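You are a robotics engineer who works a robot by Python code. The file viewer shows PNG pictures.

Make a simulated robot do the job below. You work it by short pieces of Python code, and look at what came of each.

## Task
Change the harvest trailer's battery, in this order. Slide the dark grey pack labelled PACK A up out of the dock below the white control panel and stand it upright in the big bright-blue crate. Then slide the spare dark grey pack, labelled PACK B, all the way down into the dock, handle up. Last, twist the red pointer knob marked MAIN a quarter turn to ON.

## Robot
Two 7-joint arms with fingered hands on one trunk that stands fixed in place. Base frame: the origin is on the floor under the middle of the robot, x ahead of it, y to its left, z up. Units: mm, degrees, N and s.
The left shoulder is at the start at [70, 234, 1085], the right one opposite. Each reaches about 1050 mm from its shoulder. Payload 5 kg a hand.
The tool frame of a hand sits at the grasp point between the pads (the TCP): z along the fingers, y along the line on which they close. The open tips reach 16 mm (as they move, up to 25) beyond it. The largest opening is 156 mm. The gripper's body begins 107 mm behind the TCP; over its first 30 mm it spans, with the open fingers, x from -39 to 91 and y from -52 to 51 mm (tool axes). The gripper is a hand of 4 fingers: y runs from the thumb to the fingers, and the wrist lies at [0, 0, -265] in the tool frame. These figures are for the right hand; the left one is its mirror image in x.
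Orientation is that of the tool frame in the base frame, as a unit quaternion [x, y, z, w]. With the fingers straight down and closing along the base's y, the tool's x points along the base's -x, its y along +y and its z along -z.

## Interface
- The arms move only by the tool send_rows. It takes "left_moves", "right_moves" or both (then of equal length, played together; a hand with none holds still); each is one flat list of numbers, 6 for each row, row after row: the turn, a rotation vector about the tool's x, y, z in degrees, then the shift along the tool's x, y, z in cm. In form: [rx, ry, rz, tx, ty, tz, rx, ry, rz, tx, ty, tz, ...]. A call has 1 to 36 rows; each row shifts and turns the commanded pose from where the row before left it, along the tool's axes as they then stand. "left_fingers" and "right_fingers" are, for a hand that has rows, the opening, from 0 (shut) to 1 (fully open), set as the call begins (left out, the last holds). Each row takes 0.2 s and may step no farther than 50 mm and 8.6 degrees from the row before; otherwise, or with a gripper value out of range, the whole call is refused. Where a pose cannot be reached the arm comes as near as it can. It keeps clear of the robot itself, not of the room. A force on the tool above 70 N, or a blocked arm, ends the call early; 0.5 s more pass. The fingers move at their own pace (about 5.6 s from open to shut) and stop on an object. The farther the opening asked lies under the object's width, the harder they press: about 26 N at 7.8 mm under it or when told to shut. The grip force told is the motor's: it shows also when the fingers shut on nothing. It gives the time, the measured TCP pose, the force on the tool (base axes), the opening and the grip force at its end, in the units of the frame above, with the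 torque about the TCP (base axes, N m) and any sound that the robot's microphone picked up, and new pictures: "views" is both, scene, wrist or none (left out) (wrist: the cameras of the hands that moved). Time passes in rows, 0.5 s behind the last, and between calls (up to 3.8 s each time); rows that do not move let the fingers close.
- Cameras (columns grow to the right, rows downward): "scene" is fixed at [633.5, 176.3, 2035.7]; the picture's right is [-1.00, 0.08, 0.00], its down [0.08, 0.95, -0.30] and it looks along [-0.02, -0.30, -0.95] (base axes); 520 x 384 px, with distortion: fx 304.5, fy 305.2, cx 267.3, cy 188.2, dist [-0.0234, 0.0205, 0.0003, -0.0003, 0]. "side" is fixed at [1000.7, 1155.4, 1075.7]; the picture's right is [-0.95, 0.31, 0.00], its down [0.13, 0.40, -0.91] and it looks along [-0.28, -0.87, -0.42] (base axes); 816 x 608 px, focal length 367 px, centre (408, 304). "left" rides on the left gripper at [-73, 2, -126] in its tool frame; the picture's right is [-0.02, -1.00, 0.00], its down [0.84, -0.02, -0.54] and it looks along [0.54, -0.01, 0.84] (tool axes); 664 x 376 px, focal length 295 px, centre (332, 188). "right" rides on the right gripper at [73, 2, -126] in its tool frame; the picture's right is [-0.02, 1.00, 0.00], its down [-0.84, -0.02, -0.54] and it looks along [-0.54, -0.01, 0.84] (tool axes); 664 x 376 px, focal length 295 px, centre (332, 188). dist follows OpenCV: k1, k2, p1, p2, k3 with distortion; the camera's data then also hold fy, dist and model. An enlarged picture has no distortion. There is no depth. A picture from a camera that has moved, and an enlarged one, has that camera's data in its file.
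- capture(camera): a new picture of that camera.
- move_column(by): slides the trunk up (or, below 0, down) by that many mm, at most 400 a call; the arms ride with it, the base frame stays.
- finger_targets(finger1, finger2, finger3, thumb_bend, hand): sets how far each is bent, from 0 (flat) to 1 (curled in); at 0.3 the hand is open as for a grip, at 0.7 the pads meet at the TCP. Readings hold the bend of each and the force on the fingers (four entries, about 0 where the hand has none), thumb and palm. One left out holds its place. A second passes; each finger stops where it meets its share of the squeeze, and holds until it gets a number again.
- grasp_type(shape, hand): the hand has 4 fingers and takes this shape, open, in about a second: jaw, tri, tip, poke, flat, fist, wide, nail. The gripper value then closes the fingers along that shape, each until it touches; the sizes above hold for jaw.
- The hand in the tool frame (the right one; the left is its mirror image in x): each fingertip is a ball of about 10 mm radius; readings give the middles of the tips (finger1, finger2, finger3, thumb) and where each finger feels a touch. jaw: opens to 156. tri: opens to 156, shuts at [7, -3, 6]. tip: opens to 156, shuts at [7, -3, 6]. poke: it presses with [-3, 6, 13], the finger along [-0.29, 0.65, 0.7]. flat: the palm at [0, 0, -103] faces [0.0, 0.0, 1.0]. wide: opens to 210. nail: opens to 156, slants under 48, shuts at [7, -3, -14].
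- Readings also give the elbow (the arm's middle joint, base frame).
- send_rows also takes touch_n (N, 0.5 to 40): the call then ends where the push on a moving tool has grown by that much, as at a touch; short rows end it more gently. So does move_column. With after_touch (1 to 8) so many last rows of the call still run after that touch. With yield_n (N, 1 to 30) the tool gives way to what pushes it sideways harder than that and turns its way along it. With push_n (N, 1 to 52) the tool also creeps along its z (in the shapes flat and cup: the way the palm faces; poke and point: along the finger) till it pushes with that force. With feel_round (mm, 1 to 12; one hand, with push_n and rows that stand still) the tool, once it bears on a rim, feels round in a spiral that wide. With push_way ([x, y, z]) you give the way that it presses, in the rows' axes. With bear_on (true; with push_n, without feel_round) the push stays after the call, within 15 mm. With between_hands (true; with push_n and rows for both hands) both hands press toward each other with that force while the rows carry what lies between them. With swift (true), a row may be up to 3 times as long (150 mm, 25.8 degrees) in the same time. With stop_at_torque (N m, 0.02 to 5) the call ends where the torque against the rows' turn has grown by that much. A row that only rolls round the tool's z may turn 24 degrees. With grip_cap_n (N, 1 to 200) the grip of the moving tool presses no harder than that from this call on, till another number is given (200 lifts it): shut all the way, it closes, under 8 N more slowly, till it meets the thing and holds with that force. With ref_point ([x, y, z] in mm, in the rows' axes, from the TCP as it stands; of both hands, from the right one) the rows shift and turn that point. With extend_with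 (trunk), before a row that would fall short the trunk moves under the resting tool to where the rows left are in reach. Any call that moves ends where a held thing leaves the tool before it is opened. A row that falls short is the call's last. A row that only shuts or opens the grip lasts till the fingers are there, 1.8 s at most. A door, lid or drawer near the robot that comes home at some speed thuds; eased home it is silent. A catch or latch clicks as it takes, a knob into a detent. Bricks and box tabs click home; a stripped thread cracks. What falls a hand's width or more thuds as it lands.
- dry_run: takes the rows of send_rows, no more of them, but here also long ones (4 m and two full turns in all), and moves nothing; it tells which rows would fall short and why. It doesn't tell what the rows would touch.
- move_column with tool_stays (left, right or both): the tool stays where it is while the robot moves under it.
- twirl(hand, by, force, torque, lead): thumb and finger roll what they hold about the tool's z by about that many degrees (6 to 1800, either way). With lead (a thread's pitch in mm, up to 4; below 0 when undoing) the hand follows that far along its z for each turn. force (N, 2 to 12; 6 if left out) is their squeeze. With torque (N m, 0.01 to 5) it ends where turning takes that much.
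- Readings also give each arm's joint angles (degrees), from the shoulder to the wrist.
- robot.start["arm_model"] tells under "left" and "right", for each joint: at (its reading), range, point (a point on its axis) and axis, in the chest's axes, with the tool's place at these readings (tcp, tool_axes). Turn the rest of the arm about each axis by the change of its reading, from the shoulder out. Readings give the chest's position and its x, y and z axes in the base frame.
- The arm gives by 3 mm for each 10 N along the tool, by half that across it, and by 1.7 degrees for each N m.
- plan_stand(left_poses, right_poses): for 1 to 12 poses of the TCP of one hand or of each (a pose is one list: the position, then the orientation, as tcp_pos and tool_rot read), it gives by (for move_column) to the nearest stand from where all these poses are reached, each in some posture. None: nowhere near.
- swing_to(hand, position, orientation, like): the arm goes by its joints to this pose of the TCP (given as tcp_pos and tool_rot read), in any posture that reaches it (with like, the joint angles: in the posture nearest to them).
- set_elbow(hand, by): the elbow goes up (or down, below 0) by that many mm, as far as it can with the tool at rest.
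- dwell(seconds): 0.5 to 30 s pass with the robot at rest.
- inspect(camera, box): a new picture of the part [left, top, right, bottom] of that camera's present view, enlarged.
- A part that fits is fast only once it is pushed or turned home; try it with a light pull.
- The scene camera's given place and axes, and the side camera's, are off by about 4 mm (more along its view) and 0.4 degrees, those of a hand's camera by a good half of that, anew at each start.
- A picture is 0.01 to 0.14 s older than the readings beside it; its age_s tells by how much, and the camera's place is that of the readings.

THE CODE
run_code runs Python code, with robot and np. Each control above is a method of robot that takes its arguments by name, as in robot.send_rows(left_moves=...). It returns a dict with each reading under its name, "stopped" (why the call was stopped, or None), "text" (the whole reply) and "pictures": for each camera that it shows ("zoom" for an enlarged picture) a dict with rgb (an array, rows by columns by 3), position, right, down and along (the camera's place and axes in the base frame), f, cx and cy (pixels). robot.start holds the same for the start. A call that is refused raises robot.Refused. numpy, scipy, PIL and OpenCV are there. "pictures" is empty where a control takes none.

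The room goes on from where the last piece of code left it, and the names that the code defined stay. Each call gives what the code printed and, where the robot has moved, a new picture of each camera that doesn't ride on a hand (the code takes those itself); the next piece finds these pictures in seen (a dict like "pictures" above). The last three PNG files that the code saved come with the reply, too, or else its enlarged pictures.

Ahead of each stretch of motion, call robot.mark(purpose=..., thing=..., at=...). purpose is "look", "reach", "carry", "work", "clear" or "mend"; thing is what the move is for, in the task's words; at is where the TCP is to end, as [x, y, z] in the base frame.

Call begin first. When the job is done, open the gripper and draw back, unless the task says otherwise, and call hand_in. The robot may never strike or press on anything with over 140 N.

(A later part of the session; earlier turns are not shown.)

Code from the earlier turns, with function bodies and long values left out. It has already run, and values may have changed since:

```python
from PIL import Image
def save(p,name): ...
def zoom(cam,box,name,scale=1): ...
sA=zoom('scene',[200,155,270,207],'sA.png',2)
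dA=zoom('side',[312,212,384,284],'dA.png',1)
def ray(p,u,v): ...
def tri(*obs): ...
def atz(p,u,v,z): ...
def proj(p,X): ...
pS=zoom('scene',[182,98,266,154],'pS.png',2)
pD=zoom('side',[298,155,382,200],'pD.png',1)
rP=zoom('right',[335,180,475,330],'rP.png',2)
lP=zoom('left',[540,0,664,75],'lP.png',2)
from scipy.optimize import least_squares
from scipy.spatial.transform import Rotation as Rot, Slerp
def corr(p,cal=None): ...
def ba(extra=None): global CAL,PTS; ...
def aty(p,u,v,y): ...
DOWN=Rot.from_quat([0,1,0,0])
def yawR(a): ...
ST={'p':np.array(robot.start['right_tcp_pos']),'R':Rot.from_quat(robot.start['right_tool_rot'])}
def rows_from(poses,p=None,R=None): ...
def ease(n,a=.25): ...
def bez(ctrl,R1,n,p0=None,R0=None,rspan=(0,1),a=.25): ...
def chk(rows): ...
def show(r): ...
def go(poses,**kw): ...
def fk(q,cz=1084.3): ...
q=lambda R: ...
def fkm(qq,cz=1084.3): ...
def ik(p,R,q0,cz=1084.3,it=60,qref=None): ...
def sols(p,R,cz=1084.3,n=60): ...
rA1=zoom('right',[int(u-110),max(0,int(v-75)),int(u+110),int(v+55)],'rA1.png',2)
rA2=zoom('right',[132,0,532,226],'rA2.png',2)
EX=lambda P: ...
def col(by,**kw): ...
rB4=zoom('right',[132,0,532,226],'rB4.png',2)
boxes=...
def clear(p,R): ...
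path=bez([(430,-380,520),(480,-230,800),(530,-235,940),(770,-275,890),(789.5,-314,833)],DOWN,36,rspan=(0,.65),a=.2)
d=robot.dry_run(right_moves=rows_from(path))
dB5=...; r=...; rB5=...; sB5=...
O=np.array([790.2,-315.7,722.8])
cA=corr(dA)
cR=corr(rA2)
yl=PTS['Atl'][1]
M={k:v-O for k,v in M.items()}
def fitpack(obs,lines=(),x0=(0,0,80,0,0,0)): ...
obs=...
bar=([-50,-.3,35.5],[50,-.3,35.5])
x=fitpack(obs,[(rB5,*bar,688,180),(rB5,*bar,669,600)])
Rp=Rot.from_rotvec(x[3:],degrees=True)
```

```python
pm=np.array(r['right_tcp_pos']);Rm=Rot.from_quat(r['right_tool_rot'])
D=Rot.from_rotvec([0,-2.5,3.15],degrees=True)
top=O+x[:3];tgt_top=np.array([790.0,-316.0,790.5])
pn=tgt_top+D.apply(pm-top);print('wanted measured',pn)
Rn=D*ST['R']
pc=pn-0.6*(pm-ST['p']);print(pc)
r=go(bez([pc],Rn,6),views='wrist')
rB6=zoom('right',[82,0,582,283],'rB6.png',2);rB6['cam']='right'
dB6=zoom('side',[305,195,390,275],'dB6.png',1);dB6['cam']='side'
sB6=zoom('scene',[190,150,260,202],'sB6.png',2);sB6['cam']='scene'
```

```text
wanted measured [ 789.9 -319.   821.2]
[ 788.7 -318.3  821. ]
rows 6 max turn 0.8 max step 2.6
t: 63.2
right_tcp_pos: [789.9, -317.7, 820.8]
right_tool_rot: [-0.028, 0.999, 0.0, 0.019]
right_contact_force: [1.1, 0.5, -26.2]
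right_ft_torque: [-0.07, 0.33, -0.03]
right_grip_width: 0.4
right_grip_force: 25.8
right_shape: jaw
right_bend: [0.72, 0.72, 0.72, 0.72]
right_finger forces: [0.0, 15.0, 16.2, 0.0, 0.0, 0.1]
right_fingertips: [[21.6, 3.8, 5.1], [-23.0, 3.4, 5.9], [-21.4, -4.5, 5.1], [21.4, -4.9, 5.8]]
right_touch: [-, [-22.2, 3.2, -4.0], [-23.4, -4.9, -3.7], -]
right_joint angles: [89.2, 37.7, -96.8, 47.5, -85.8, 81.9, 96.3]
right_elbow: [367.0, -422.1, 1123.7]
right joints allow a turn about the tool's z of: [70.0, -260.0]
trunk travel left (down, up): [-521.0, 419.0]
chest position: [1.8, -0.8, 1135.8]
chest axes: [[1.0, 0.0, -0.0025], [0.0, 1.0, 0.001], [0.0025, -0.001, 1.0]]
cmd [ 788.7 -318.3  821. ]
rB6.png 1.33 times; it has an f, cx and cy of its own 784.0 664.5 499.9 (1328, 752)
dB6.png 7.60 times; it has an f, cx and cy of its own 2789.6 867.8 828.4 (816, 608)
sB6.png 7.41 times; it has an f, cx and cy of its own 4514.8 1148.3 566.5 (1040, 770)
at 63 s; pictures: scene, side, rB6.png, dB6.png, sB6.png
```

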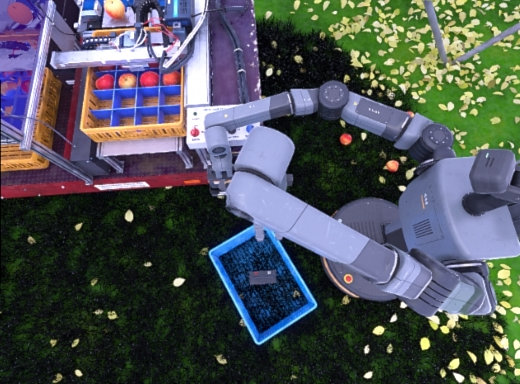

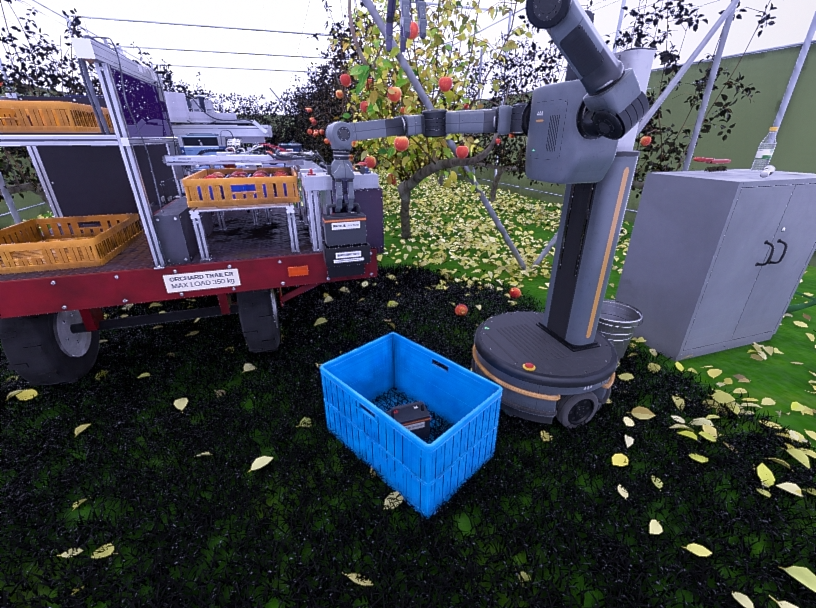

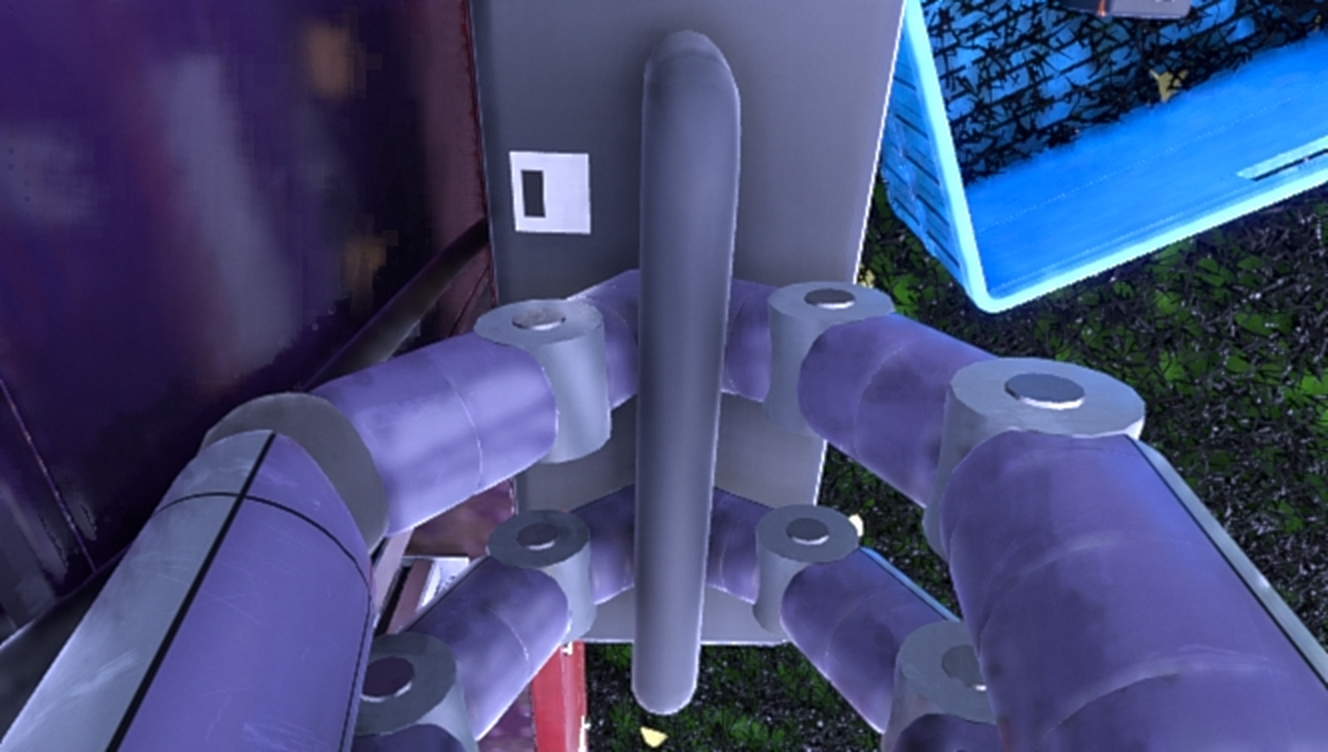

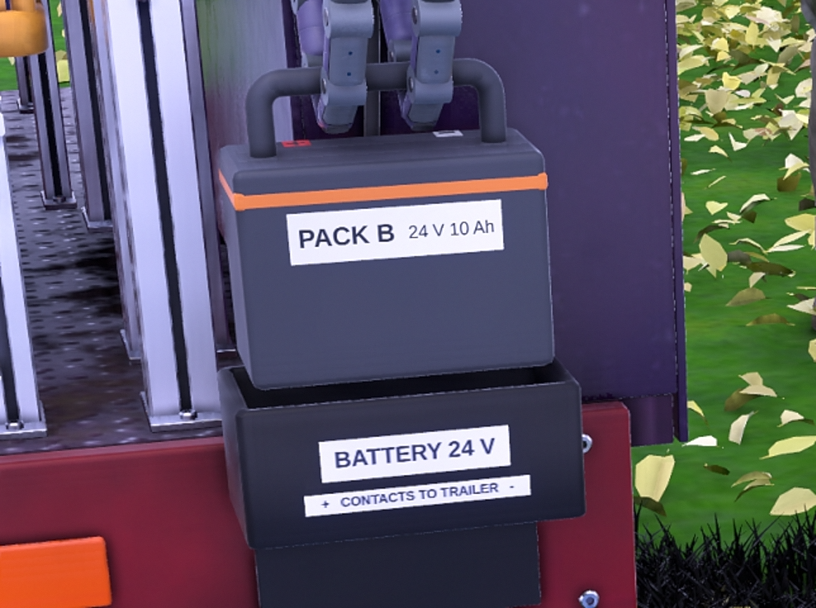

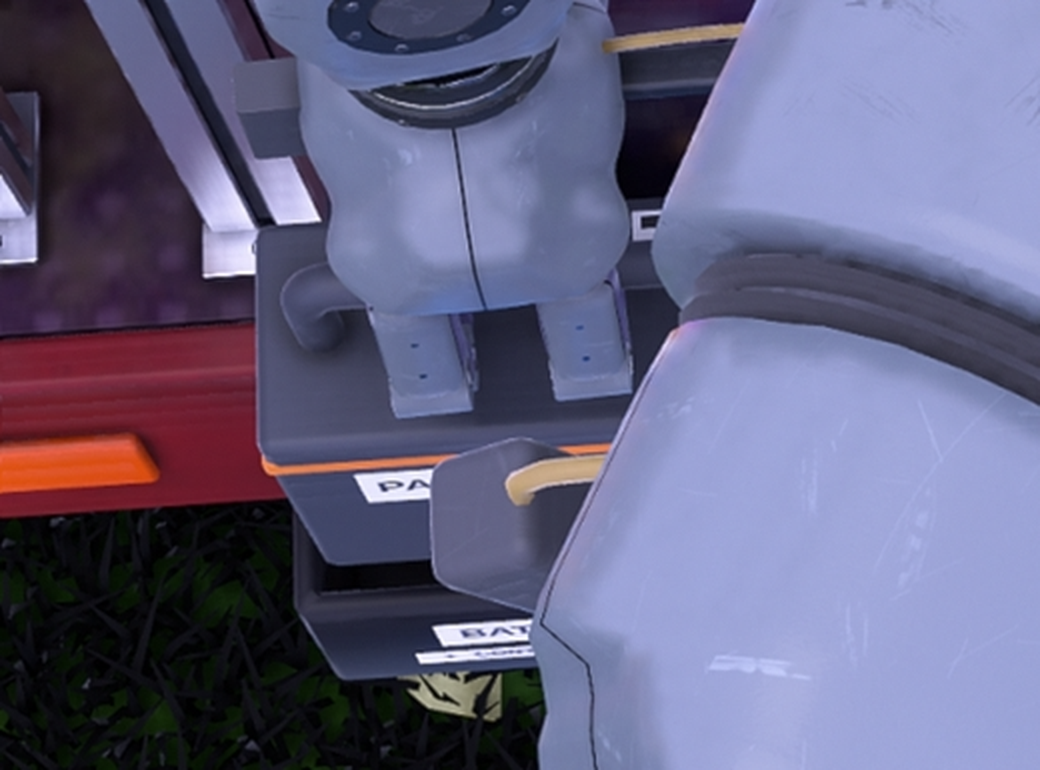

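```python
obs=[(dB6,'tl',286,214),(dB6,'bl',290,265),(dB6,'tr',501,199),(dB6,'br',504,249),(dB6,'or',237,203),(dB6,'orR',545,181),(dB6,'+',296,143.5),(dB6,'-',448,133.5),(dB6,'p1',263,153),(dB6,'p2',494,139),
(sB6,'tl',354,474),(sB6,'bl',367,504),(sB6,'or',269,469),
(rB6,'m1',510,151),(rB6,'m2',589,154),(rB6,'m3',591,234),(rB6,'m4',514,231)]
x=fitpack(obs,[(rB6,*bar,688,180),(rB6,*bar,670,600)])
Rp=Rot.from_rotvec(x[3:],degrees=True)
bc=O+x[:3]+Rp.apply([0,0,-111]);print('bottom centre',bc)
print('corner tri',tri((corr(dB6),257,389),(corr(sB6),331,564)),O+x[:3]+Rp.apply([77,36,-110]))
if abs(bc[0]-790)<2.5 and abs(bc[1]+315.3)<2.5 and abs(x[5])<.8:
    robot.mark(purpose='work',thing='PACK B',at=[790,-318,751])
    p=ST['p'].copy();dxy=np.array([790-bc[0],-315.3-bc[1],0])*.6
    zs=list(np.arange(818,802,-3.))+list(np.arange(798,760,-5.))+[759,756,753.5,751.5,750]
    r=go([(np.array([p[0],p[1],z])+dxy*min(1,(i+1)/2),ST['R']) for i,z in enumerate(zs)],touch_n=24,views='wrist')
    dB7=zoom('side',[312,212,384,284],'dB7.png',1);dB7['cam']='side'
```

```text
res [ 0.8 -0.5  0.5  0.9  0.   0.8 -0.1  0.5  0.2 -1.4  0.1 -0.1  0.5 -0.7
  0.5  0.3  0.4  1.   0.1 -0.3 -0.   0.2  0.4  0.  -0.4  0.1 -0.2  0.7
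  0.2  0.9 -0.8  0.8 -0.1  0.9  1.  -1.8]
pose [-0.34, -0.21, 67.93, 0.15, 0.05, -0.31]
bottom centre [ 789.8 -315.6  679.7]
corner tri (array([ 868. , -281. ,  677.9]), array([0.1, 0.1])) [ 867.  -280.   680.7]
rows 19 max turn 0.0 max step 5.0
t: 67.2
right_tcp_pos: [790.0, -318.4, 752.0]
right_tool_rot: [-0.03, 0.999, 0.002, 0.022]
right_contact_force: [-2.2, 1.5, -13.7]
right_ft_torque: [-0.02, -0.08, -0.01]
right_grip_width: 0.4
right_grip_force: 25.6
right_shape: jaw
right_bend: [0.72, 0.72, 0.71, 0.72]
right_finger forces: [0.0, 0.0, 0.0, 0.1, 0.0, 0.0]
right_fingertips: [[21.6, 3.8, 5.1], [-23.0, 3.4, 5.9], [-21.4, -4.5, 5.1], [21.4, -4.9, 5.8]]
right_joint angles: [83.7, 35.9, -97.0, 44.2, -86.1, 76.4, 95.0]
right_elbow: [367.5, -413.1, 1096.6]
right joints allow a turn about the tool's z of: [70.0, -260.0]
trunk travel left (down, up): [-521.0, 419.0]
chest position: [1.1, -0.6, 1135.9]
chest axes: [[1.0, 0.0, -0.0019], [0.0, 1.0, 0.0009], [0.0019, -0.0009, 1.0]]
cmd [ 788.8 -318.1  750. ]
dB7.png 8.44 times; it has an f, cx and cy of its own 3099.6 914.7 776.9 (816, 608)
at 67 s; pictures: scene, side, dB7.png
```

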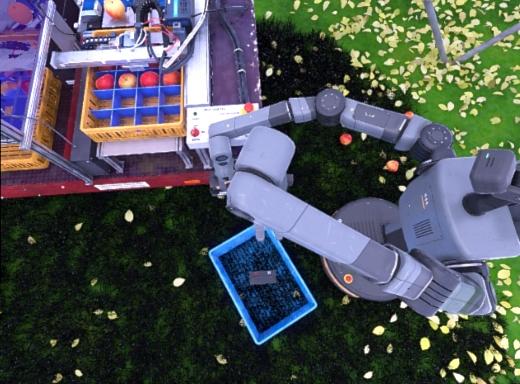

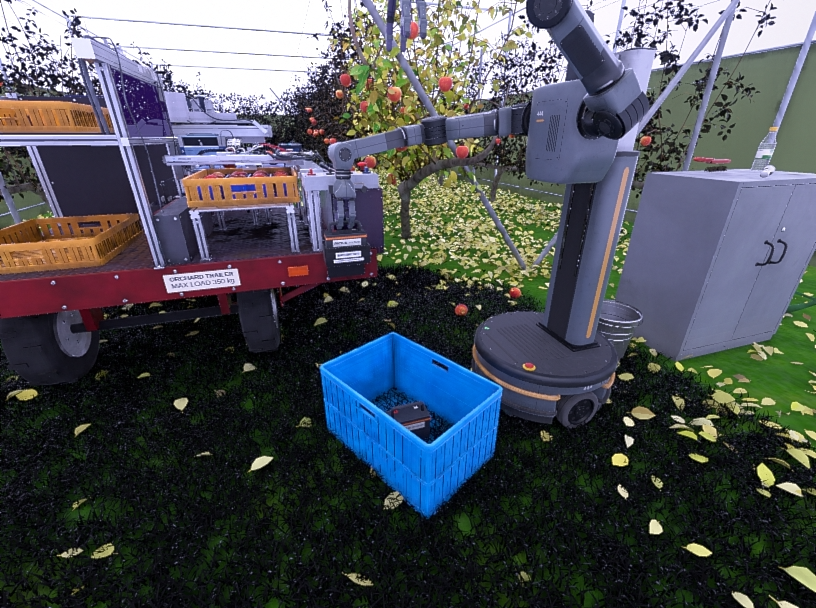

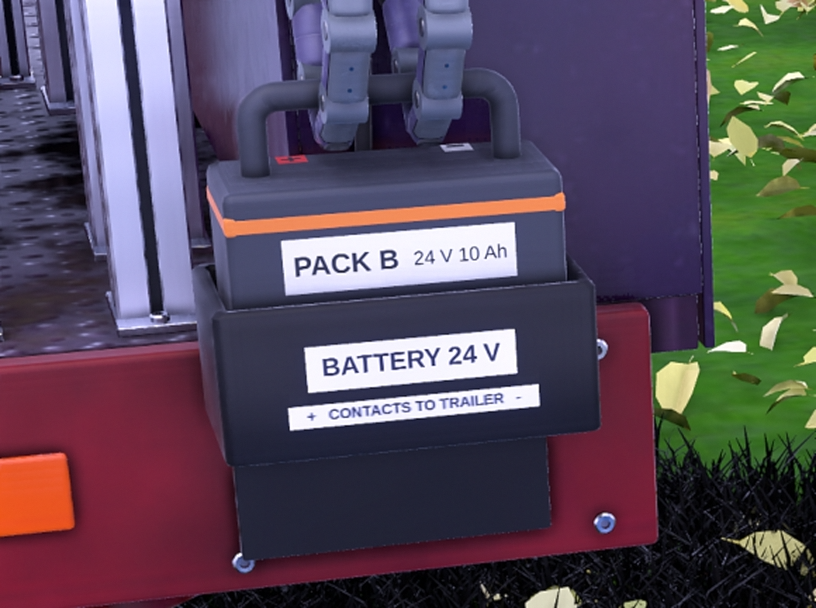

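```python
robot.mark(purpose='clear',thing='PACK B',at=[789,-317,749])
p=ST['p'].copy()
r=go([(p+[0,.5,-.5],ST['R'])]+[(p+[0,1.,-1],ST['R'])]*6,right_fingers=0.21,views='wrist')
save(r['pictures']['right'],'r9.png')
c=corr(lP)
print('blue top',[atz(c,*uv,953) for uv in [(945,330),(1208,315),(1150,380),(1170,292)]])
print('blue base',[atz(c,*uv,936.5) for uv in [(850,345),(880,292)]],'disc',[atz(c,*uv,933) for uv in [(787,385),(1105,250),(1010,175),(885,463)]])
print('white',atz(c,1110,339,954.3),atz(c,1203,340,954.3))
c=corr(rP)
print('red top',[atz(c,*uv,953) for uv in [(649,692),(737,692)]],'white',atz(c,657,698,954.6),atz(c,687,698,954.6),'disc',[atz(c,*uv,934) for uv in [(642,652),(728,648)]])
print('blue top',[atz(c,*uv,953) for uv in [(721,280),(829,280)]])
c=corr(pD)
print('side',[aty(c,*uv,-439) for uv in [(86,272),(175,272),(126,215),(111,235),(143,240)]])
kS=zoom('scene',[183,120,215,144],'kS.png',2);kS['cam']='scene'
kD=zoom('side',[300,165,340,195],'kD.png',1);kD['cam']='side'
```

```text
rows 7 max turn 0.0 max step 0.7
t: 70.6
right_tcp_pos: [789.8, -317.8, 749.1]
right_tool_rot: [-0.029, 0.999, 0.001, 0.02]
right_contact_force: [0.3, 0.4, -0.2]
right_mean force: [0.1, 0.19, 0.08]
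right_ft_torque: [0.01, 0.05, -0.04]
right_grip_width: 31.7
right_grip_force: 0.0
right_shape: jaw
right_bend: [0.62, 0.62, 0.62, 0.62]
right_finger forces: [0.1, 0.0, 0.0, 0.0, 0.1, 0.0]
right_fingertips: [[22.2, 26.0, 6.5], [-21.8, 26.1, 6.2], [-21.9, -26.6, 5.8], [21.9, -25.0, 7.2]]
right_joint angles: [83.2, 35.2, -96.9, 43.2, -86.1, 76.2, 94.6]
right_elbow: [375.9, -407.4, 1095.4]
right joints allow a turn about the tool's z of: [70.0, -260.0]
trunk travel left (down, up): [-521.0, 419.0]
chest position: [0.8, -0.5, 1134.7]
chest axes: [[1.0, 0.0, -0.0004], [0.0, 1.0, 0.0001], [0.0004, -0.0001, 1.0]]
cmd [ 788.8 -317.1  749. ]
blue top [array([ 665.1, -420.6,  953. ]), array([ 667.8, -454.6,  953. ]), array([ 659.9, -451.5,  953. ]), array([ 670.3, -447.9,  953. ])]
blue base [array([ 661.8, -423. ,  936.5]), array([ 668.3, -423.6,  936.5])] disc [array([ 656.4, -419.9,  933. ]), array([ 674. , -454.7,  933. ]), array([ 682.5, -436.5,  933. ]), array([ 646.9, -439.2,  933. ])]
white [ 664.7 -442.   954.3] [ 664.9 -454.5  954.3]
red top [array([ 888.9, -457.5,  953. ]), array([ 890. , -421.2,  953. ])] white [ 890.6 -454.3  954.6] [ 891.  -442.   954.6] disc [array([ 889.7, -456.5,  934. ]), array([ 888. , -420.5,  934. ])]
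blue top [array([ 662.8, -457.6,  953. ]), array([ 663.8, -422. ,  953. ])]
side [array([ 907.2, -439. ,  933.9]), array([ 871.5, -439. ,  932.7]), array([ 888.8, -439. ,  955.4]), array([ 895.6, -439. ,  947.9]), array([ 883. , -439. ,  945.6])]
kS.png 15.50 times; it has an f, cx and cy of its own 9442.2 2641.3 2127.9 (1040, 770)
kD.png 16.00 times; it has an f, cx and cy of its own 5872.8 1816.0 2288.0 (816, 608)
at 71 s; pictures: scene, side, r9.png, kS.png, kD.png
```

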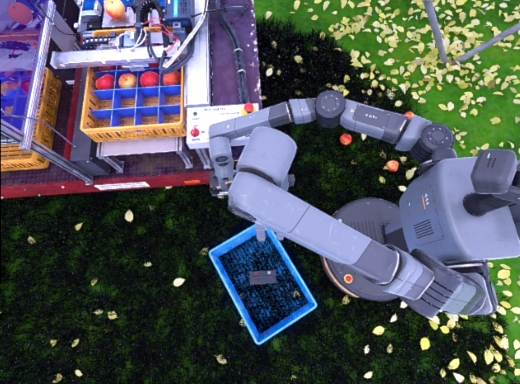

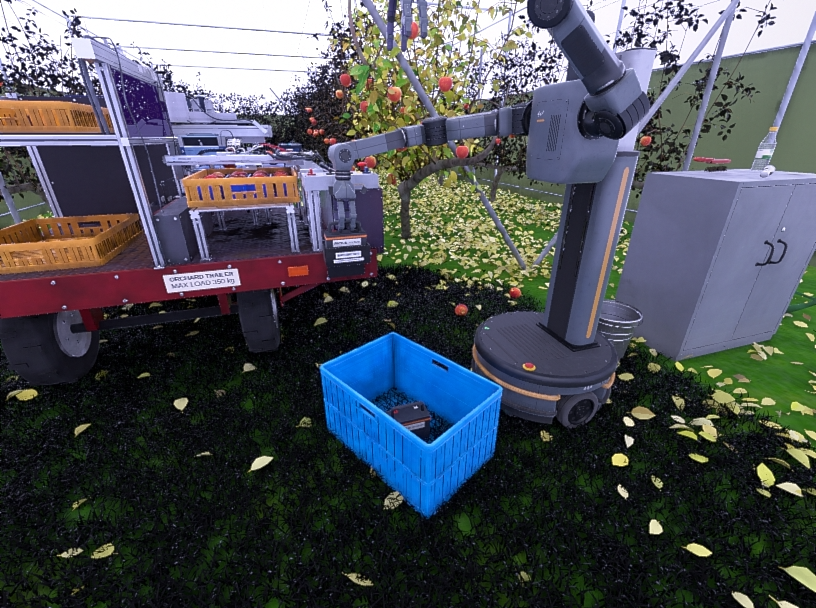

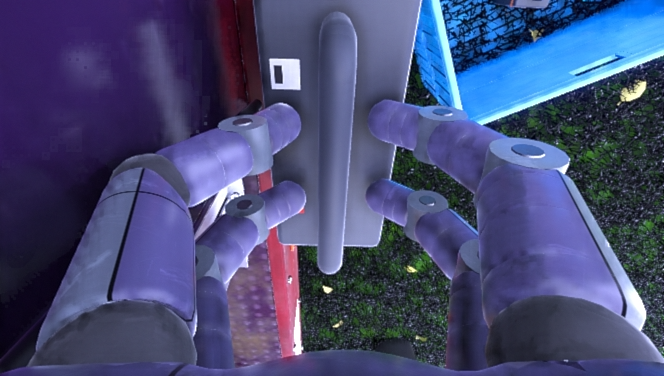

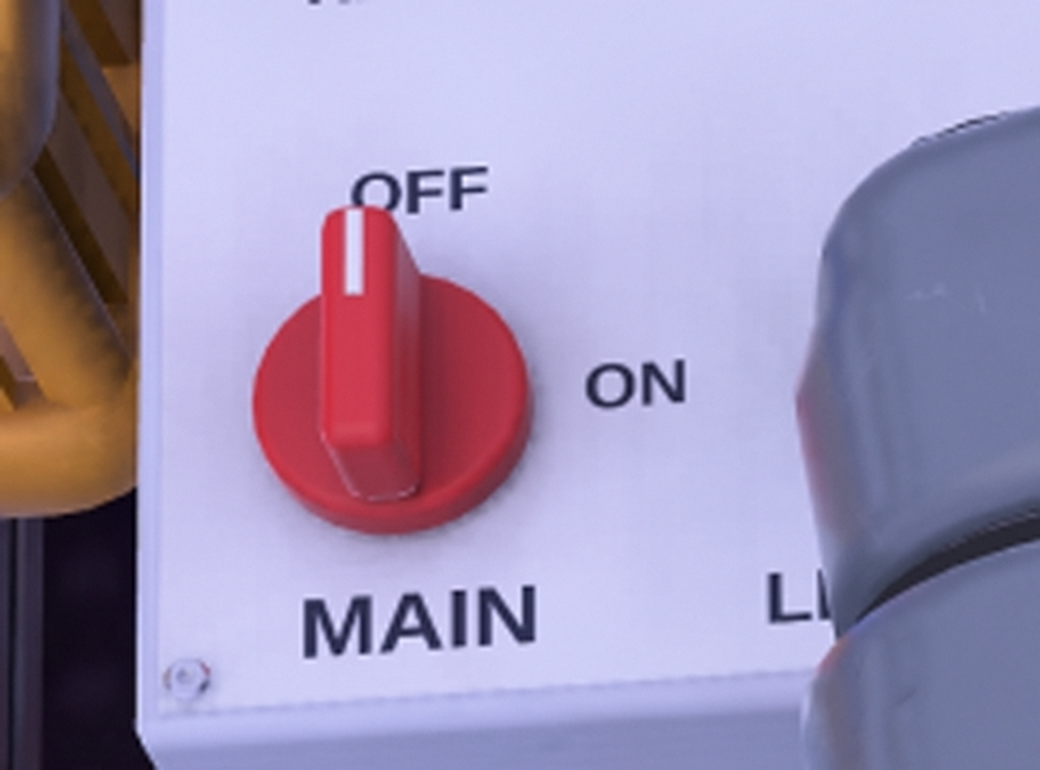

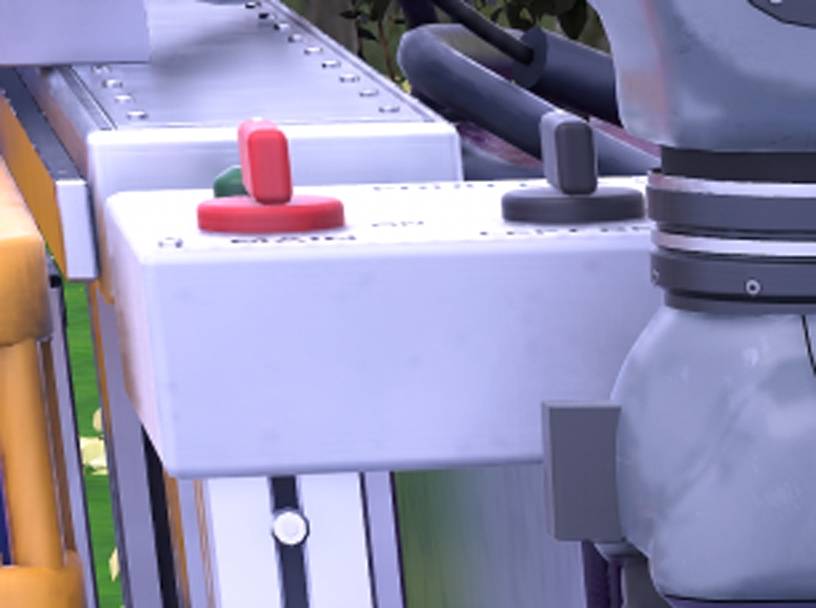

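```python
K=np.array([889.8,-438.8,950.8])
def knobpose(ang,tilt,az=211.,G=None,dz=0):
    G=K if G is None else G
    ax=np.array([-np.sin(np.radians(az)),np.cos(np.radians(az)),0])
    R=Rot.from_rotvec(ax*np.radians(tilt))*yawR(90)
    xx=R.apply([1,0,0]);
    # keep the tool's x over the blade's line
    from scipy.optimize import brentq
    s=brentq(lambda s:(R*Rot.from_euler('z',s,degrees=True)).apply([1,0,0])[0],-30,30)
    R=Rot.from_euler('z',ang,degrees=True)*R*Rot.from_euler('z',s,degrees=True)
    return G+[0,0,dz]-R.apply([0,0,6]),R
qc=np.array(r['right_joint angles'])
for tilt in (24,25,26,28):
    print('tilt',tilt)
    for ang in (0,-45,-90,-96):
        p,R=knobpose(ang,tilt);qq,e=ik(p,R,[95,30,-97,30,-85,70,10-ang],1134.7);print(' ',ang,qq,round(e,1),np.linalg.norm(p-R.apply([0,0,265])-[69.9,-233.3,1134.7]).round(1))
    p,R=knobpose(0,tilt);print([p+R.apply(t) for t in ([22,13,6],[-22,13,6],[-22,-13,6],[22,-13,6])])
    pre=knobpose(0,tilt,dz=35)
    pa=bez([(789,-317,880),(775,-280,1040),(860,-410,1050),pre[0]],pre[1],20,rspan=(.15,.85))+[knobpose(0,tilt)]+[knobpose(a,tilt) for a in np.arange(-8,-97,-8)]
    print(robot.dry_run(right_moves=rows_from(pa))['text'])
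```

```text
tilt 24
  0 [ 93.2  30.6 -89.2  11.  -73.1  78.1 -18.7] 0.0 774.0
  -45 [ 98.8  39.2 -98.8  37.3 -88.4  70.   45.8] 0.0 737.8
  -90 [  98.1   18.8 -105.8   11.1  -94.3   79.9   85. ] 0.0 773.8
  -96 [  95.9   10.2 -101.1    2.   -98.9   80.9   84.2] 61.1 783.1
[array([ 877.6, -459.2,  941.5]), array([ 877.6, -416.3,  951.3]), array([ 902. , -418.4,  960.1]), array([ 902. , -461.3,  950.3])]
right hand would fall short: row 33 (row 33: joint 4 at its end (1 is at the shoulder); short by 2.0 mm and 4.0 degrees; another posture of the arm reaches the last pose; with extend_with the robot looks for a place from which the rows are in reach)
right fingertips at the last pose, as now bent (base frame): [[875.0, -412.0, 936.0], [917.0, -416.0, 946.0], [908.0, -465.0, 964.0], [866.0, -460.0, 953.0]]
tilt 25
  0 [ 93.   33.  -88.9  15.  -72.9  76.9 -17.2] 0.0 771.1
  -45 [ 99.   40.3 -99.   39.3 -88.9  68.9  47.1] 0.0 733.3
  -90 [  98.7   20.6 -106.4   15.   -95.1   79.5   87.5] 0.0 770.9
  -96 [  96.    11.  -103.1    2.   -97.9   80.6   85.8] 40.6 780.6
[array([ 877.7, -459.1,  941.1]), array([ 877.7, -416.3,  951.4]), array([ 901.9, -418.5,  960.5]), array([ 901.9, -461.3,  950.2])]
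every row is in reach
right fingertips at the last pose, as now bent (base frame): [[875.0, -413.0, 936.0], [917.0, -417.0, 946.0], [908.0, -465.0, 964.0], [866.0, -460.0, 953.0]]
tilt 26
  0 [ 92.7  35.  -88.5  18.2 -72.6  75.7 -16. ] 0.0 768.3
  -45 [ 99.1  41.4 -99.2  41.3 -89.4  67.8  48.4] 0.0 728.9
  -90 [  99.3   21.9 -106.9   18.1  -95.9   79.    89.5] 0.0 768.1
  -96 [  96.3   12.1 -105.5    2.   -96.6   80.4   87.6] 16.0 778.2
[array([ 877.8, -458.9,  940.7]), array([ 877.8, -416.3,  951.4]), array([ 901.8, -418.7,  960.9]), array([ 901.8, -461.3,  950.2])]
every row is in reach
right fingertips at the last pose, as now bent (base frame): [[875.0, -413.0, 935.0], [917.0, -417.0, 946.0], [908.0, -465.0, 965.0], [866.0, -460.0, 953.0]]
tilt 28
  0 [ 92.   38.1 -87.9  23.  -71.8  73.6 -14.4] 0.0 762.8
  -45 [ 99.4  43.3 -99.6  44.8 -90.7  65.7  50.8] 0.0 720.2
  -90 [ 100.1   23.8 -107.9   22.9  -97.5   78.2   93.2] 0.0 762.5
  -96 [  98.2   17.4 -108.1   11.8  -97.2   80.1   94.2] 0.0 773.4
[array([ 877.9, -458.6,  939.9]), array([ 877.9, -416.2,  951.6]), array([ 901.7, -419. ,  961.7]), array([ 901.7, -461.4,  950. ])]
every row is in reach
right fingertips at the last pose, as now bent (base frame): [[875.0, -414.0, 934.0], [918.0, -418.0, 946.0], [907.0, -465.0, 966.0], [865.0, -460.0, 953.0]]
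at 71 s; pictures: scene, side
```

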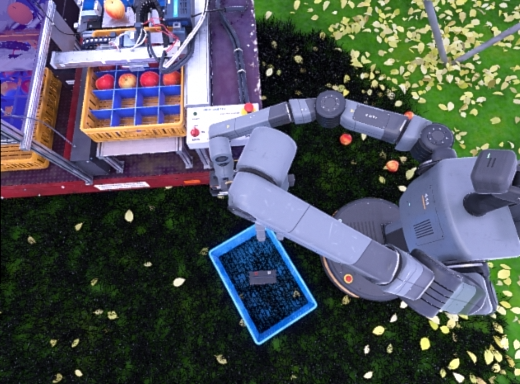

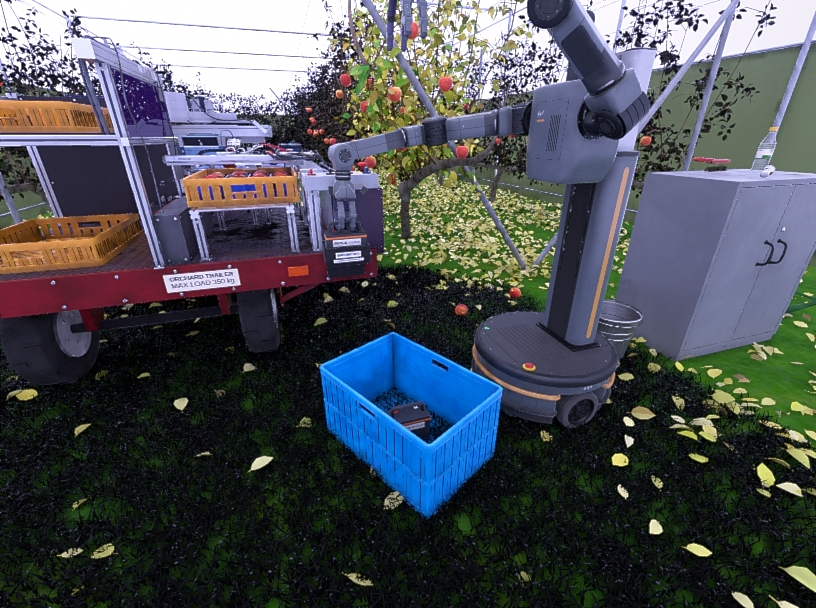

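```python
HS=np.array([[sx*22,sy*y,z,rr] for sx in(-1,1) for sy in(-1,1) for y,z,rr in[(26,6,10),(38,-18,12),(47,-35,12),(56,-52,13),(48,-80,13),(40,-105,14),(36,-135,16)]]+[[80,y,-128,20] for y in(-15,15)]+[[-45,0,-135,15],[0,0,-200,40],[0,0,-265,65]],float)
boxes2={'cab':([608,-1500,500],[830,-388,875]),'panel':([622,-560,878],[928,-391,930]),'knobs':([645,-458,930],[833,-420,956]),'main':([884,-457,930],[895,-421,955]),'cable':([772,-395,660],[786,-378,900]),'tray':([935,-900,850],[1400,-400,945])}
def clr(p,R):
    X=R.apply(HS[:,:3])+p
    return {k:int((np.linalg.norm(np.maximum(0,np.maximum(np.array(a)-X,X-np.array(b))),axis=1)-HS[:,3]).min()) for k,(a,b) in boxes2.items()}
TILT,AZ=25,212
pg,Rg=knobpose(0,TILT,AZ);pre=pg+np.array([-7,-3,38.])
path=bez([(789,-315,900),(770,-270,1020),(835,-380,1060),pre],Rg,24,rspan=(.2,.95),a=.2)
for p,R in path: print(p,clr(p,R),np.linalg.norm(p-R.apply([0,0,265])-[69.9,-233.3,1134.7]).round(0))
chk(rows_from(path));print(robot.dry_run(right_moves=rows_from(path))['text'])
```

```text
[ 788.8 -317.   751.9] {'cab': 0, 'panel': 20, 'knobs': 54, 'main': 95, 'cable': -7, 'tray': 118} 722.0
[ 788.8 -316.8  760.3] {'cab': 0, 'panel': 20, 'knobs': 58, 'main': 93, 'cable': -7, 'tray': 117} 721.0
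[ 788.7 -316.3  774.1] {'cab': 1, 'panel': 19, 'knobs': 53, 'main': 90, 'cable': -6, 'tray': 115} 719.0
[ 788.4 -315.4  791.8] {'cab': 2, 'panel': 14, 'knobs': 51, 'main': 88, 'cable': -5, 'tray': 114} 716.0
[ 788.  -314.1  811.4] {'cab': 3, 'panel': 12, 'knobs': 52, 'main': 89, 'cable': -4, 'tray': 115} 714.0
[ 787.7 -312.7  831.3] {'cab': 6, 'panel': 8, 'knobs': 48, 'main': 85, 'cable': -3, 'tray': 115} 712.0
[ 787.4 -311.4  851.1] {'cab': 17, 'panel': 9, 'knobs': 45, 'main': 82, 'cable': -2, 'tray': 115} 709.0
[ 787.3 -310.3  870.9] {'cab': 27, 'panel': 9, 'knobs': 39, 'main': 78, 'cable': 7, 'tray': 114} 704.0
[ 787.5 -309.6  890.8] {'cab': 37, 'panel': 12, 'knobs': 38, 'main': 78, 'cable': 15, 'tray': 112} 698.0
[ 788.3 -309.6  910.6] {'cab': 44, 'panel': 21, 'knobs': 37, 'main': 78, 'cable': 25, 'tray': 112} 692.0
[ 789.6 -310.6  930.4] {'cab': 55, 'panel': 28, 'knobs': 42, 'main': 83, 'cable': 31, 'tray': 114} 685.0
[ 792.  -313.2  950. ] {'cab': 69, 'panel': 35, 'knobs': 49, 'main': 91, 'cable': 42, 'tray': 118} 680.0
[ 795.6 -317.8  969. ] {'cab': 84, 'panel': 40, 'knobs': 53, 'main': 96, 'cable': 58, 'tray': 120} 678.0
[ 800.9 -325.1  986.7] {'cab': 99, 'panel': 49, 'knobs': 56, 'main': 91, 'cable': 75, 'tray': 122} 678.0
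[ 808.1 -335.5 1001.9] {'cab': 111, 'panel': 60, 'knobs': 55, 'main': 83, 'cable': 84, 'tray': 120} 683.0
[ 817.1 -348.9 1013.3] {'cab': 115, 'panel': 64, 'knobs': 56, 'main': 74, 'cable': 88, 'tray': 111} 691.0
[ 827.4 -364.4 1020.2] {'cab': 117, 'panel': 63, 'knobs': 54, 'main': 66, 'cable': 93, 'tray': 103} 703.0
[ 838.3 -380.9 1022.5] {'cab': 118, 'panel': 63, 'knobs': 44, 'main': 59, 'cable': 97, 'tray': 95} 716.0
[ 849.2 -397.3 1020.8] {'cab': 116, 'panel': 61, 'knobs': 35, 'main': 54, 'cable': 100, 'tray': 85} 731.0
[ 859.7 -413.1 1015.6] {'cab': 111, 'panel': 55, 'knobs': 30, 'main': 48, 'cable': 104, 'tray': 74} 745.0
[ 868.8 -426.4 1008.3] {'cab': 104, 'panel': 48, 'knobs': 25, 'main': 40, 'cable': 106, 'tray': 63} 756.0
[ 875.5 -435.9 1001.1] {'cab': 98, 'panel': 41, 'knobs': 22, 'main': 30, 'cable': 105, 'tray': 53} 765.0
[ 879.4 -441.4  996. ] {'cab': 94, 'panel': 36, 'knobs': 21, 'main': 24, 'cable': 104, 'tray': 47} 770.0
[ 880.6 -443.1  994.2] {'cab': 93, 'panel': 34, 'knobs': 21, 'main': 22, 'cable': 104, 'tray': 45} 771.0
rows 24 max turn 8.5 max step 19.9
every row is in reach
right fingertips at the last pose, as now bent (base frame): [[860.0, -461.0, 974.0], [860.0, -418.0, 984.0], [909.0, -422.0, 1002.0], [908.0, -465.0, 990.0]]
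at 71 s; pictures: scene, side
```

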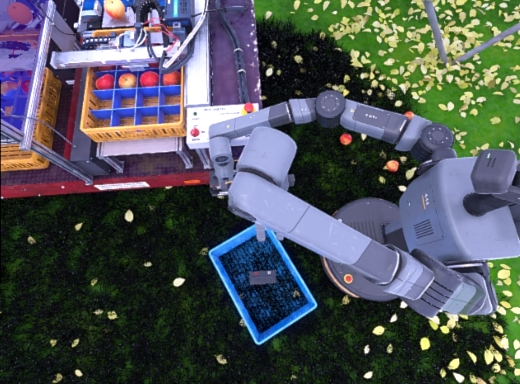

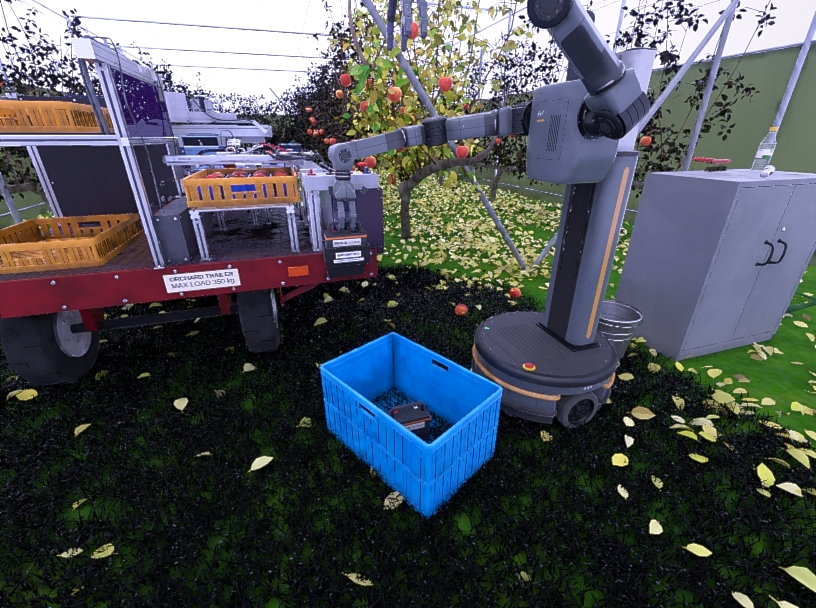

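```python
path=bez([(789,-316,840),(785,-245,880),(770,-270,1030),(835,-380,1060),pre],Rg,28,rspan=(.22,.95),a=.2)
for p,R in path[:16]: print(p,clr(p,R))
d=robot.dry_run(right_moves=rows_from(path));print(d['text']);chk(rows_from(path))
if 'every row' in d['text']:
    robot.mark(purpose='reach',thing='red pointer knob marked MAIN',at=[float(a) for a in pg])
    r=go(path,right_fingers=0.16,views='wrist');R10=r['pictures']['right'];R10['cam']='right'
    rK=zoom('right',[132,0,532,226],'rK.png',2);rK['cam']='right'
    dK=zoom('side',[285,130,365,195],'dK.png',1);dK['cam']='side'
    dB8=zoom('side',[312,212,384,284],'dB8.png',1)
```

```text
[ 788.8 -317.   751.2] {'cab': 0, 'panel': 20, 'knobs': 53, 'main': 95, 'cable': -7, 'tray': 118}
[ 788.8 -316.7  757.6] {'cab': 1, 'panel': 20, 'knobs': 57, 'main': 94, 'cable': -7, 'tray': 117}
[ 788.8 -315.6  768.2] {'cab': 2, 'panel': 20, 'knobs': 56, 'main': 91, 'cable': -6, 'tray': 117}
[ 788.6 -313.1  782.2] {'cab': 4, 'panel': 20, 'knobs': 54, 'main': 91, 'cable': -4, 'tray': 115}
[ 788.3 -309.1  798.3] {'cab': 8, 'panel': 19, 'knobs': 57, 'main': 93, 'cable': 0, 'tray': 116}
[ 787.9 -304.2  815.2] {'cab': 13, 'panel': 18, 'knobs': 61, 'main': 95, 'cable': 4, 'tray': 117}
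[ 787.4 -299.2  832.1] {'cab': 19, 'panel': 21, 'knobs': 61, 'main': 94, 'cable': 9, 'tray': 120}
[ 787.  -294.5  849.1] {'cab': 31, 'panel': 26, 'knobs': 61, 'main': 93, 'cable': 13, 'tray': 121}
[ 786.8 -290.7  866.4] {'cab': 42, 'panel': 29, 'knobs': 59, 'main': 93, 'cable': 21, 'tray': 122}
[ 786.8 -288.2  883.8] {'cab': 52, 'panel': 31, 'knobs': 60, 'main': 94, 'cable': 31, 'tray': 122}
[ 787.3 -287.1  901.4] {'cab': 61, 'panel': 36, 'knobs': 60, 'main': 95, 'cable': 40, 'tray': 122}
[ 788.4 -287.8  919. ] {'cab': 67, 'panel': 44, 'knobs': 60, 'main': 96, 'cable': 47, 'tray': 122}
[ 790.1 -290.4  936.4] {'cab': 74, 'panel': 49, 'knobs': 63, 'main': 100, 'cable': 52, 'tray': 125}
[ 792.7 -295.1  953.2] {'cab': 82, 'panel': 53, 'knobs': 67, 'main': 105, 'cable': 57, 'tray': 127}
[ 796.3 -301.9  969.1] {'cab': 91, 'panel': 53, 'knobs': 68, 'main': 106, 'cable': 65, 'tray': 128}
[ 800.8 -310.7  983.7] {'cab': 100, 'panel': 56, 'knobs': 68, 'main': 99, 'cable': 75, 'tray': 128}
every row is in reach
right fingertips at the last pose, as now bent (base frame): [[860.0, -461.0, 974.0], [860.0, -418.0, 984.0], [909.0, -422.0, 1002.0], [908.0, -465.0, 991.0]]
rows 28 max turn 7.5 max step 17.7
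rows 28 max turn 7.5 max step 17.7
t: 76.5
right_tcp_pos: [882.6, -441.0, 993.0]
right_tool_rot: [-0.673, 0.708, -0.044, 0.21]
right_contact_force: [-1.0, -0.1, 0.3]
right_ft_torque: [0.02, 0.0, 0.01]
right_grip_width: 24.8
right_grip_force: 0.0
right_shape: jaw
right_bend: [0.64, 0.64, 0.64, 0.63]
right_finger forces: [0.0, 0.0, 0.0, 0.1, 0.1, 0.1]
right_fingertips: [[21.9, 21.9, 6.2], [-22.3, 22.3, 7.2], [-21.8, -22.5, 7.3], [22.1, -22.2, 6.1]]
right_joint angles: [95.2, 32.4, -82.8, 13.5, -79.4, 80.9, -16.7]
right_elbow: [383.1, -395.5, 1166.2]
right joints allow a turn about the tool's z of: [190.0, -150.0]
trunk travel left (down, up): [-521.0, 419.0]
chest position: [0.7, -0.6, 1134.7]
chest axes: [[1.0, 0.0, -0.0003], [0.0, 1.0, 0.0002], [0.0003, -0.0002, 1.0]]
cmd [ 880.6 -443.1  994.2]
rK.png 1.66 times; it has an f, cx and cy of its own 980.0 664.5 624.7 (1328, 752)
dK.png 9.35 times; it has an f, cx and cy of its own 3433.4 1184.4 1627.6 (816, 608)
dB8.png 8.44 times; it has an f, cx and cy of its own 3099.6 914.7 776.9 (816, 608)
at 77 s; pictures: scene, side, rK.png, dK.png, dB8.png
```

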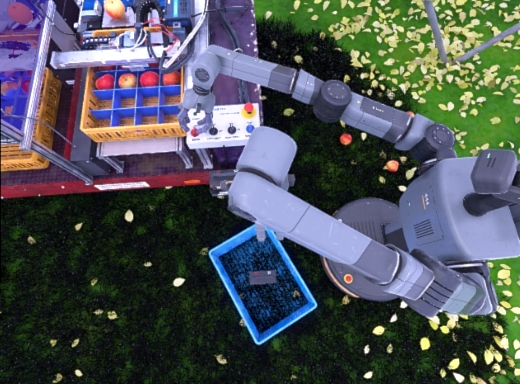

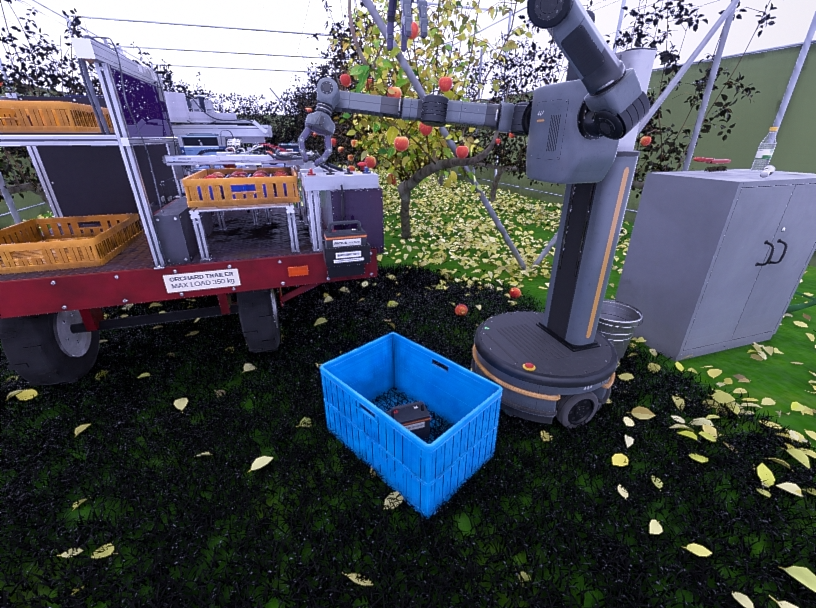

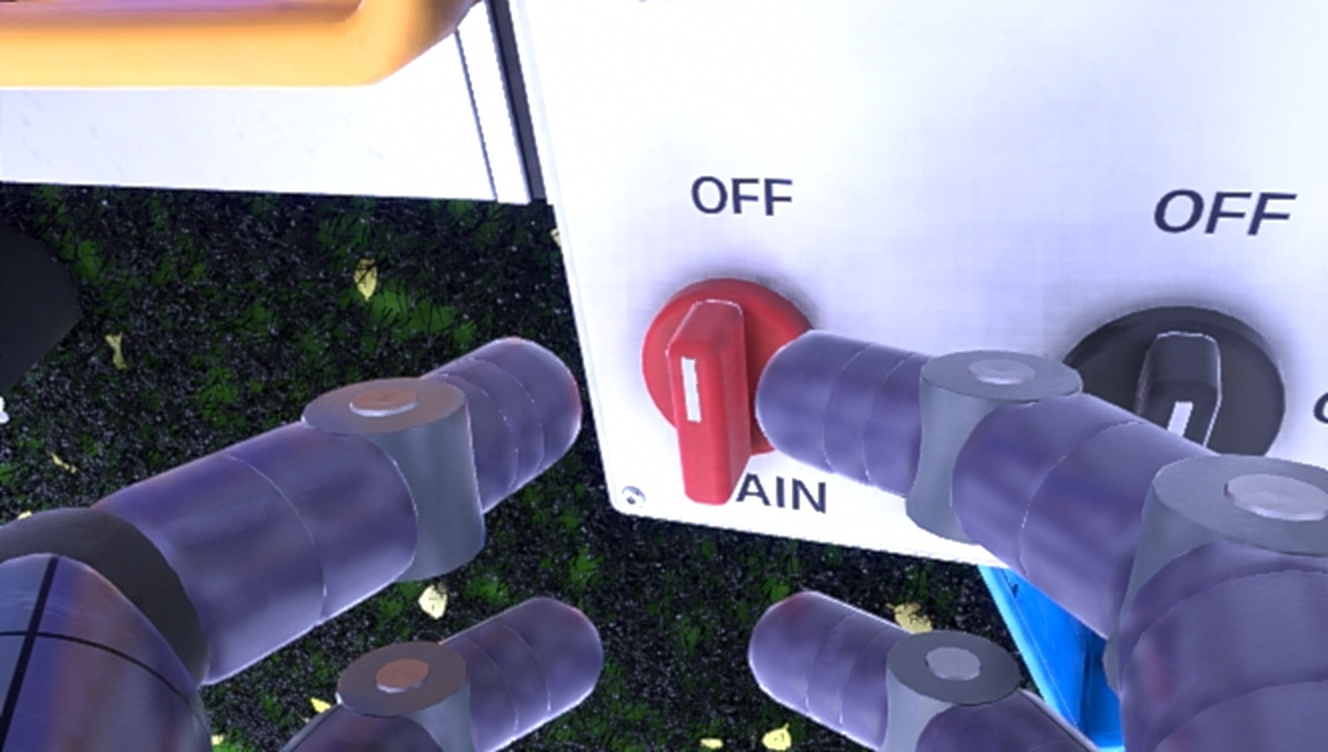

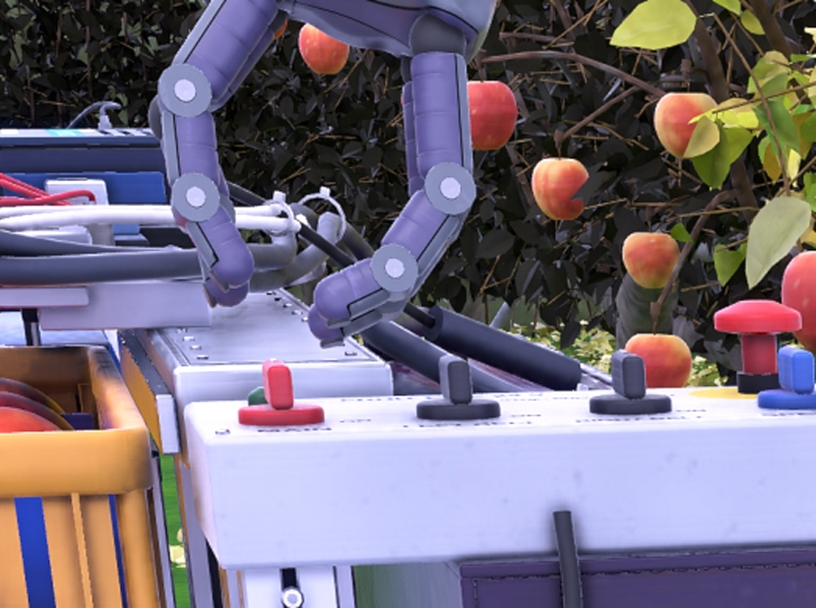

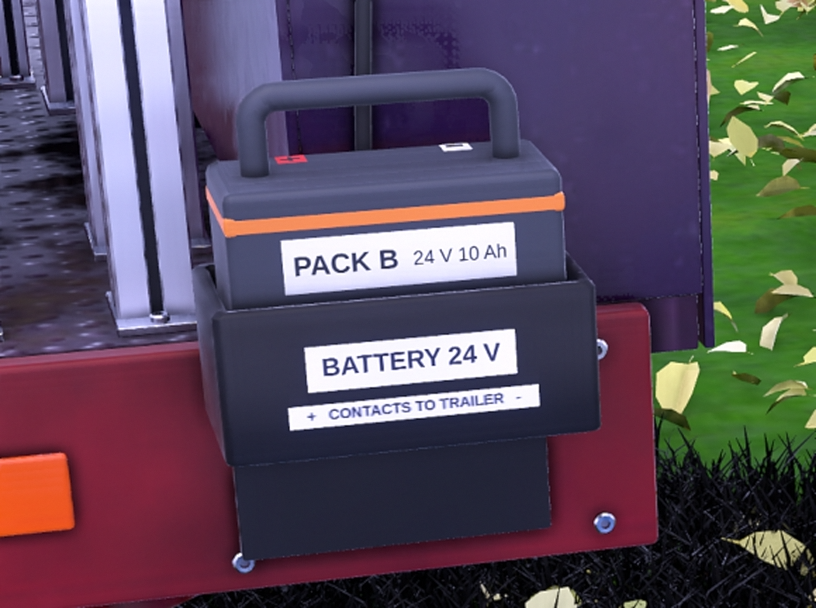

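```python
c=corr(rK)
print('pred w1',proj(c,PTS['w1']),'scrL',proj(c,PTS['scrL']))
print('white',atz(c,694,421,954.6),atz(c,688,359,954.6),'screw',atz(c,632,495,930.5),'k2 white',atz(c,1184,403,954.6))
print('blade ends',atz(c,690,340,953),atz(c,705,504,953))
print(tri((c,694,421),(corr(pS),145,423),(corr(rP),687,698)),tri((c,632,495),(corr(pS),79,577),(corr(pD),69,290)))
tips=[np.array(r['right_tcp_pos'])+Rot.from_quat(r['right_tool_rot']).apply(t) for t in r['right_fingertips']]
for X in tips: print(X,proj(corr(dK),X),proj(c,X))
print('knob top',proj(corr(dK),[889.8,-438.8,954.6]))
```

```text
pred w1 [690.3 435.7] scrL [630.4 508.2]
white [ 889.5 -445.3  954.6] [ 889.4 -457.6  954.6] screw [ 916.3 -405.4  930.5] k2 white [ 814.6 -457.7  954.6]
blade ends [ 889.3 -460.2  953. ] [ 889.7 -425.3  953. ]
(array([ 890.7, -442.8,  953.5]), array([1.4, 0.2, 1.4])) (array([ 917.4, -402.8,  929.3]), array([1.2, 1.2, 1.3]))
[ 864.2 -458.9  974.6] [326.4 305.9] [807.1 439.4]
[ 864.5 -415.7  984.1] [333.2 288.5] [794.1 682.2]
[ 906.4 -420.3  999.3] [225.  250.7] [530.2 685.1]
[ 905.4 -463.1  989.9] [223.  269.3] [501.5 445.7]
knob top [274.6 360.8]
at 77 s; pictures: none, as the robot has not moved
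```

```python
from PIL import ImageDraw
Rm=Rot.from_quat(r['right_tool_rot']);pm=np.array(r['right_tcp_pos'])
print('cam in tool',Rm.inv().apply(np.array(rK['position'])-pm))
def overlay(p,name,pts,rad=9.5):
    im=Image.fromarray(np.asarray(p['rgb']).astype(np.uint8));dr=ImageDraw.Draw(im);c=corr(p)
    for X in pts:
        u,v=proj(c,X);s=rad*c['f']/((X-c['position'])@c['along'])
        dr.ellipse([u-s,v-s,u+s,v+s],outline=(0,255,0));dr.point([u,v],fill=(0,255,0))
    B=[proj(c,np.array([K[0]+a,K[1]+b,954.6])) for a,b in[(5,17.5),(5,-17.5),(-5,-17.5),(-5,17.5),(5,17.5)]]
    dr.line([tuple(b) for b in B],fill=(0,255,255));im.save(name)
dK2=zoom('side',[298,148,342,181],'dK2.png',1);dK2['cam']='side'
sK2=zoom('scene',[172,106,218,141],'sK2.png',2);sK2['cam']='scene'
overlay(dK2,'dK2.png',tips);overlay(sK2,'sK2.png',tips);overlay(rK,'rKo.png',tips)
```

```text
cam in tool [  75.3    2.3 -125.9]
dK2.png 16.00 times; it has an f, cx and cy of its own 5872.8 1816.0 2536.0 (816, 608)
sK2.png 10.94 times; it has an f, cx and cy of its own 6665.0 2107.3 1802.1 (1040, 770)
at 77 s; pictures: dK2.png, sK2.png, rKo.png
```

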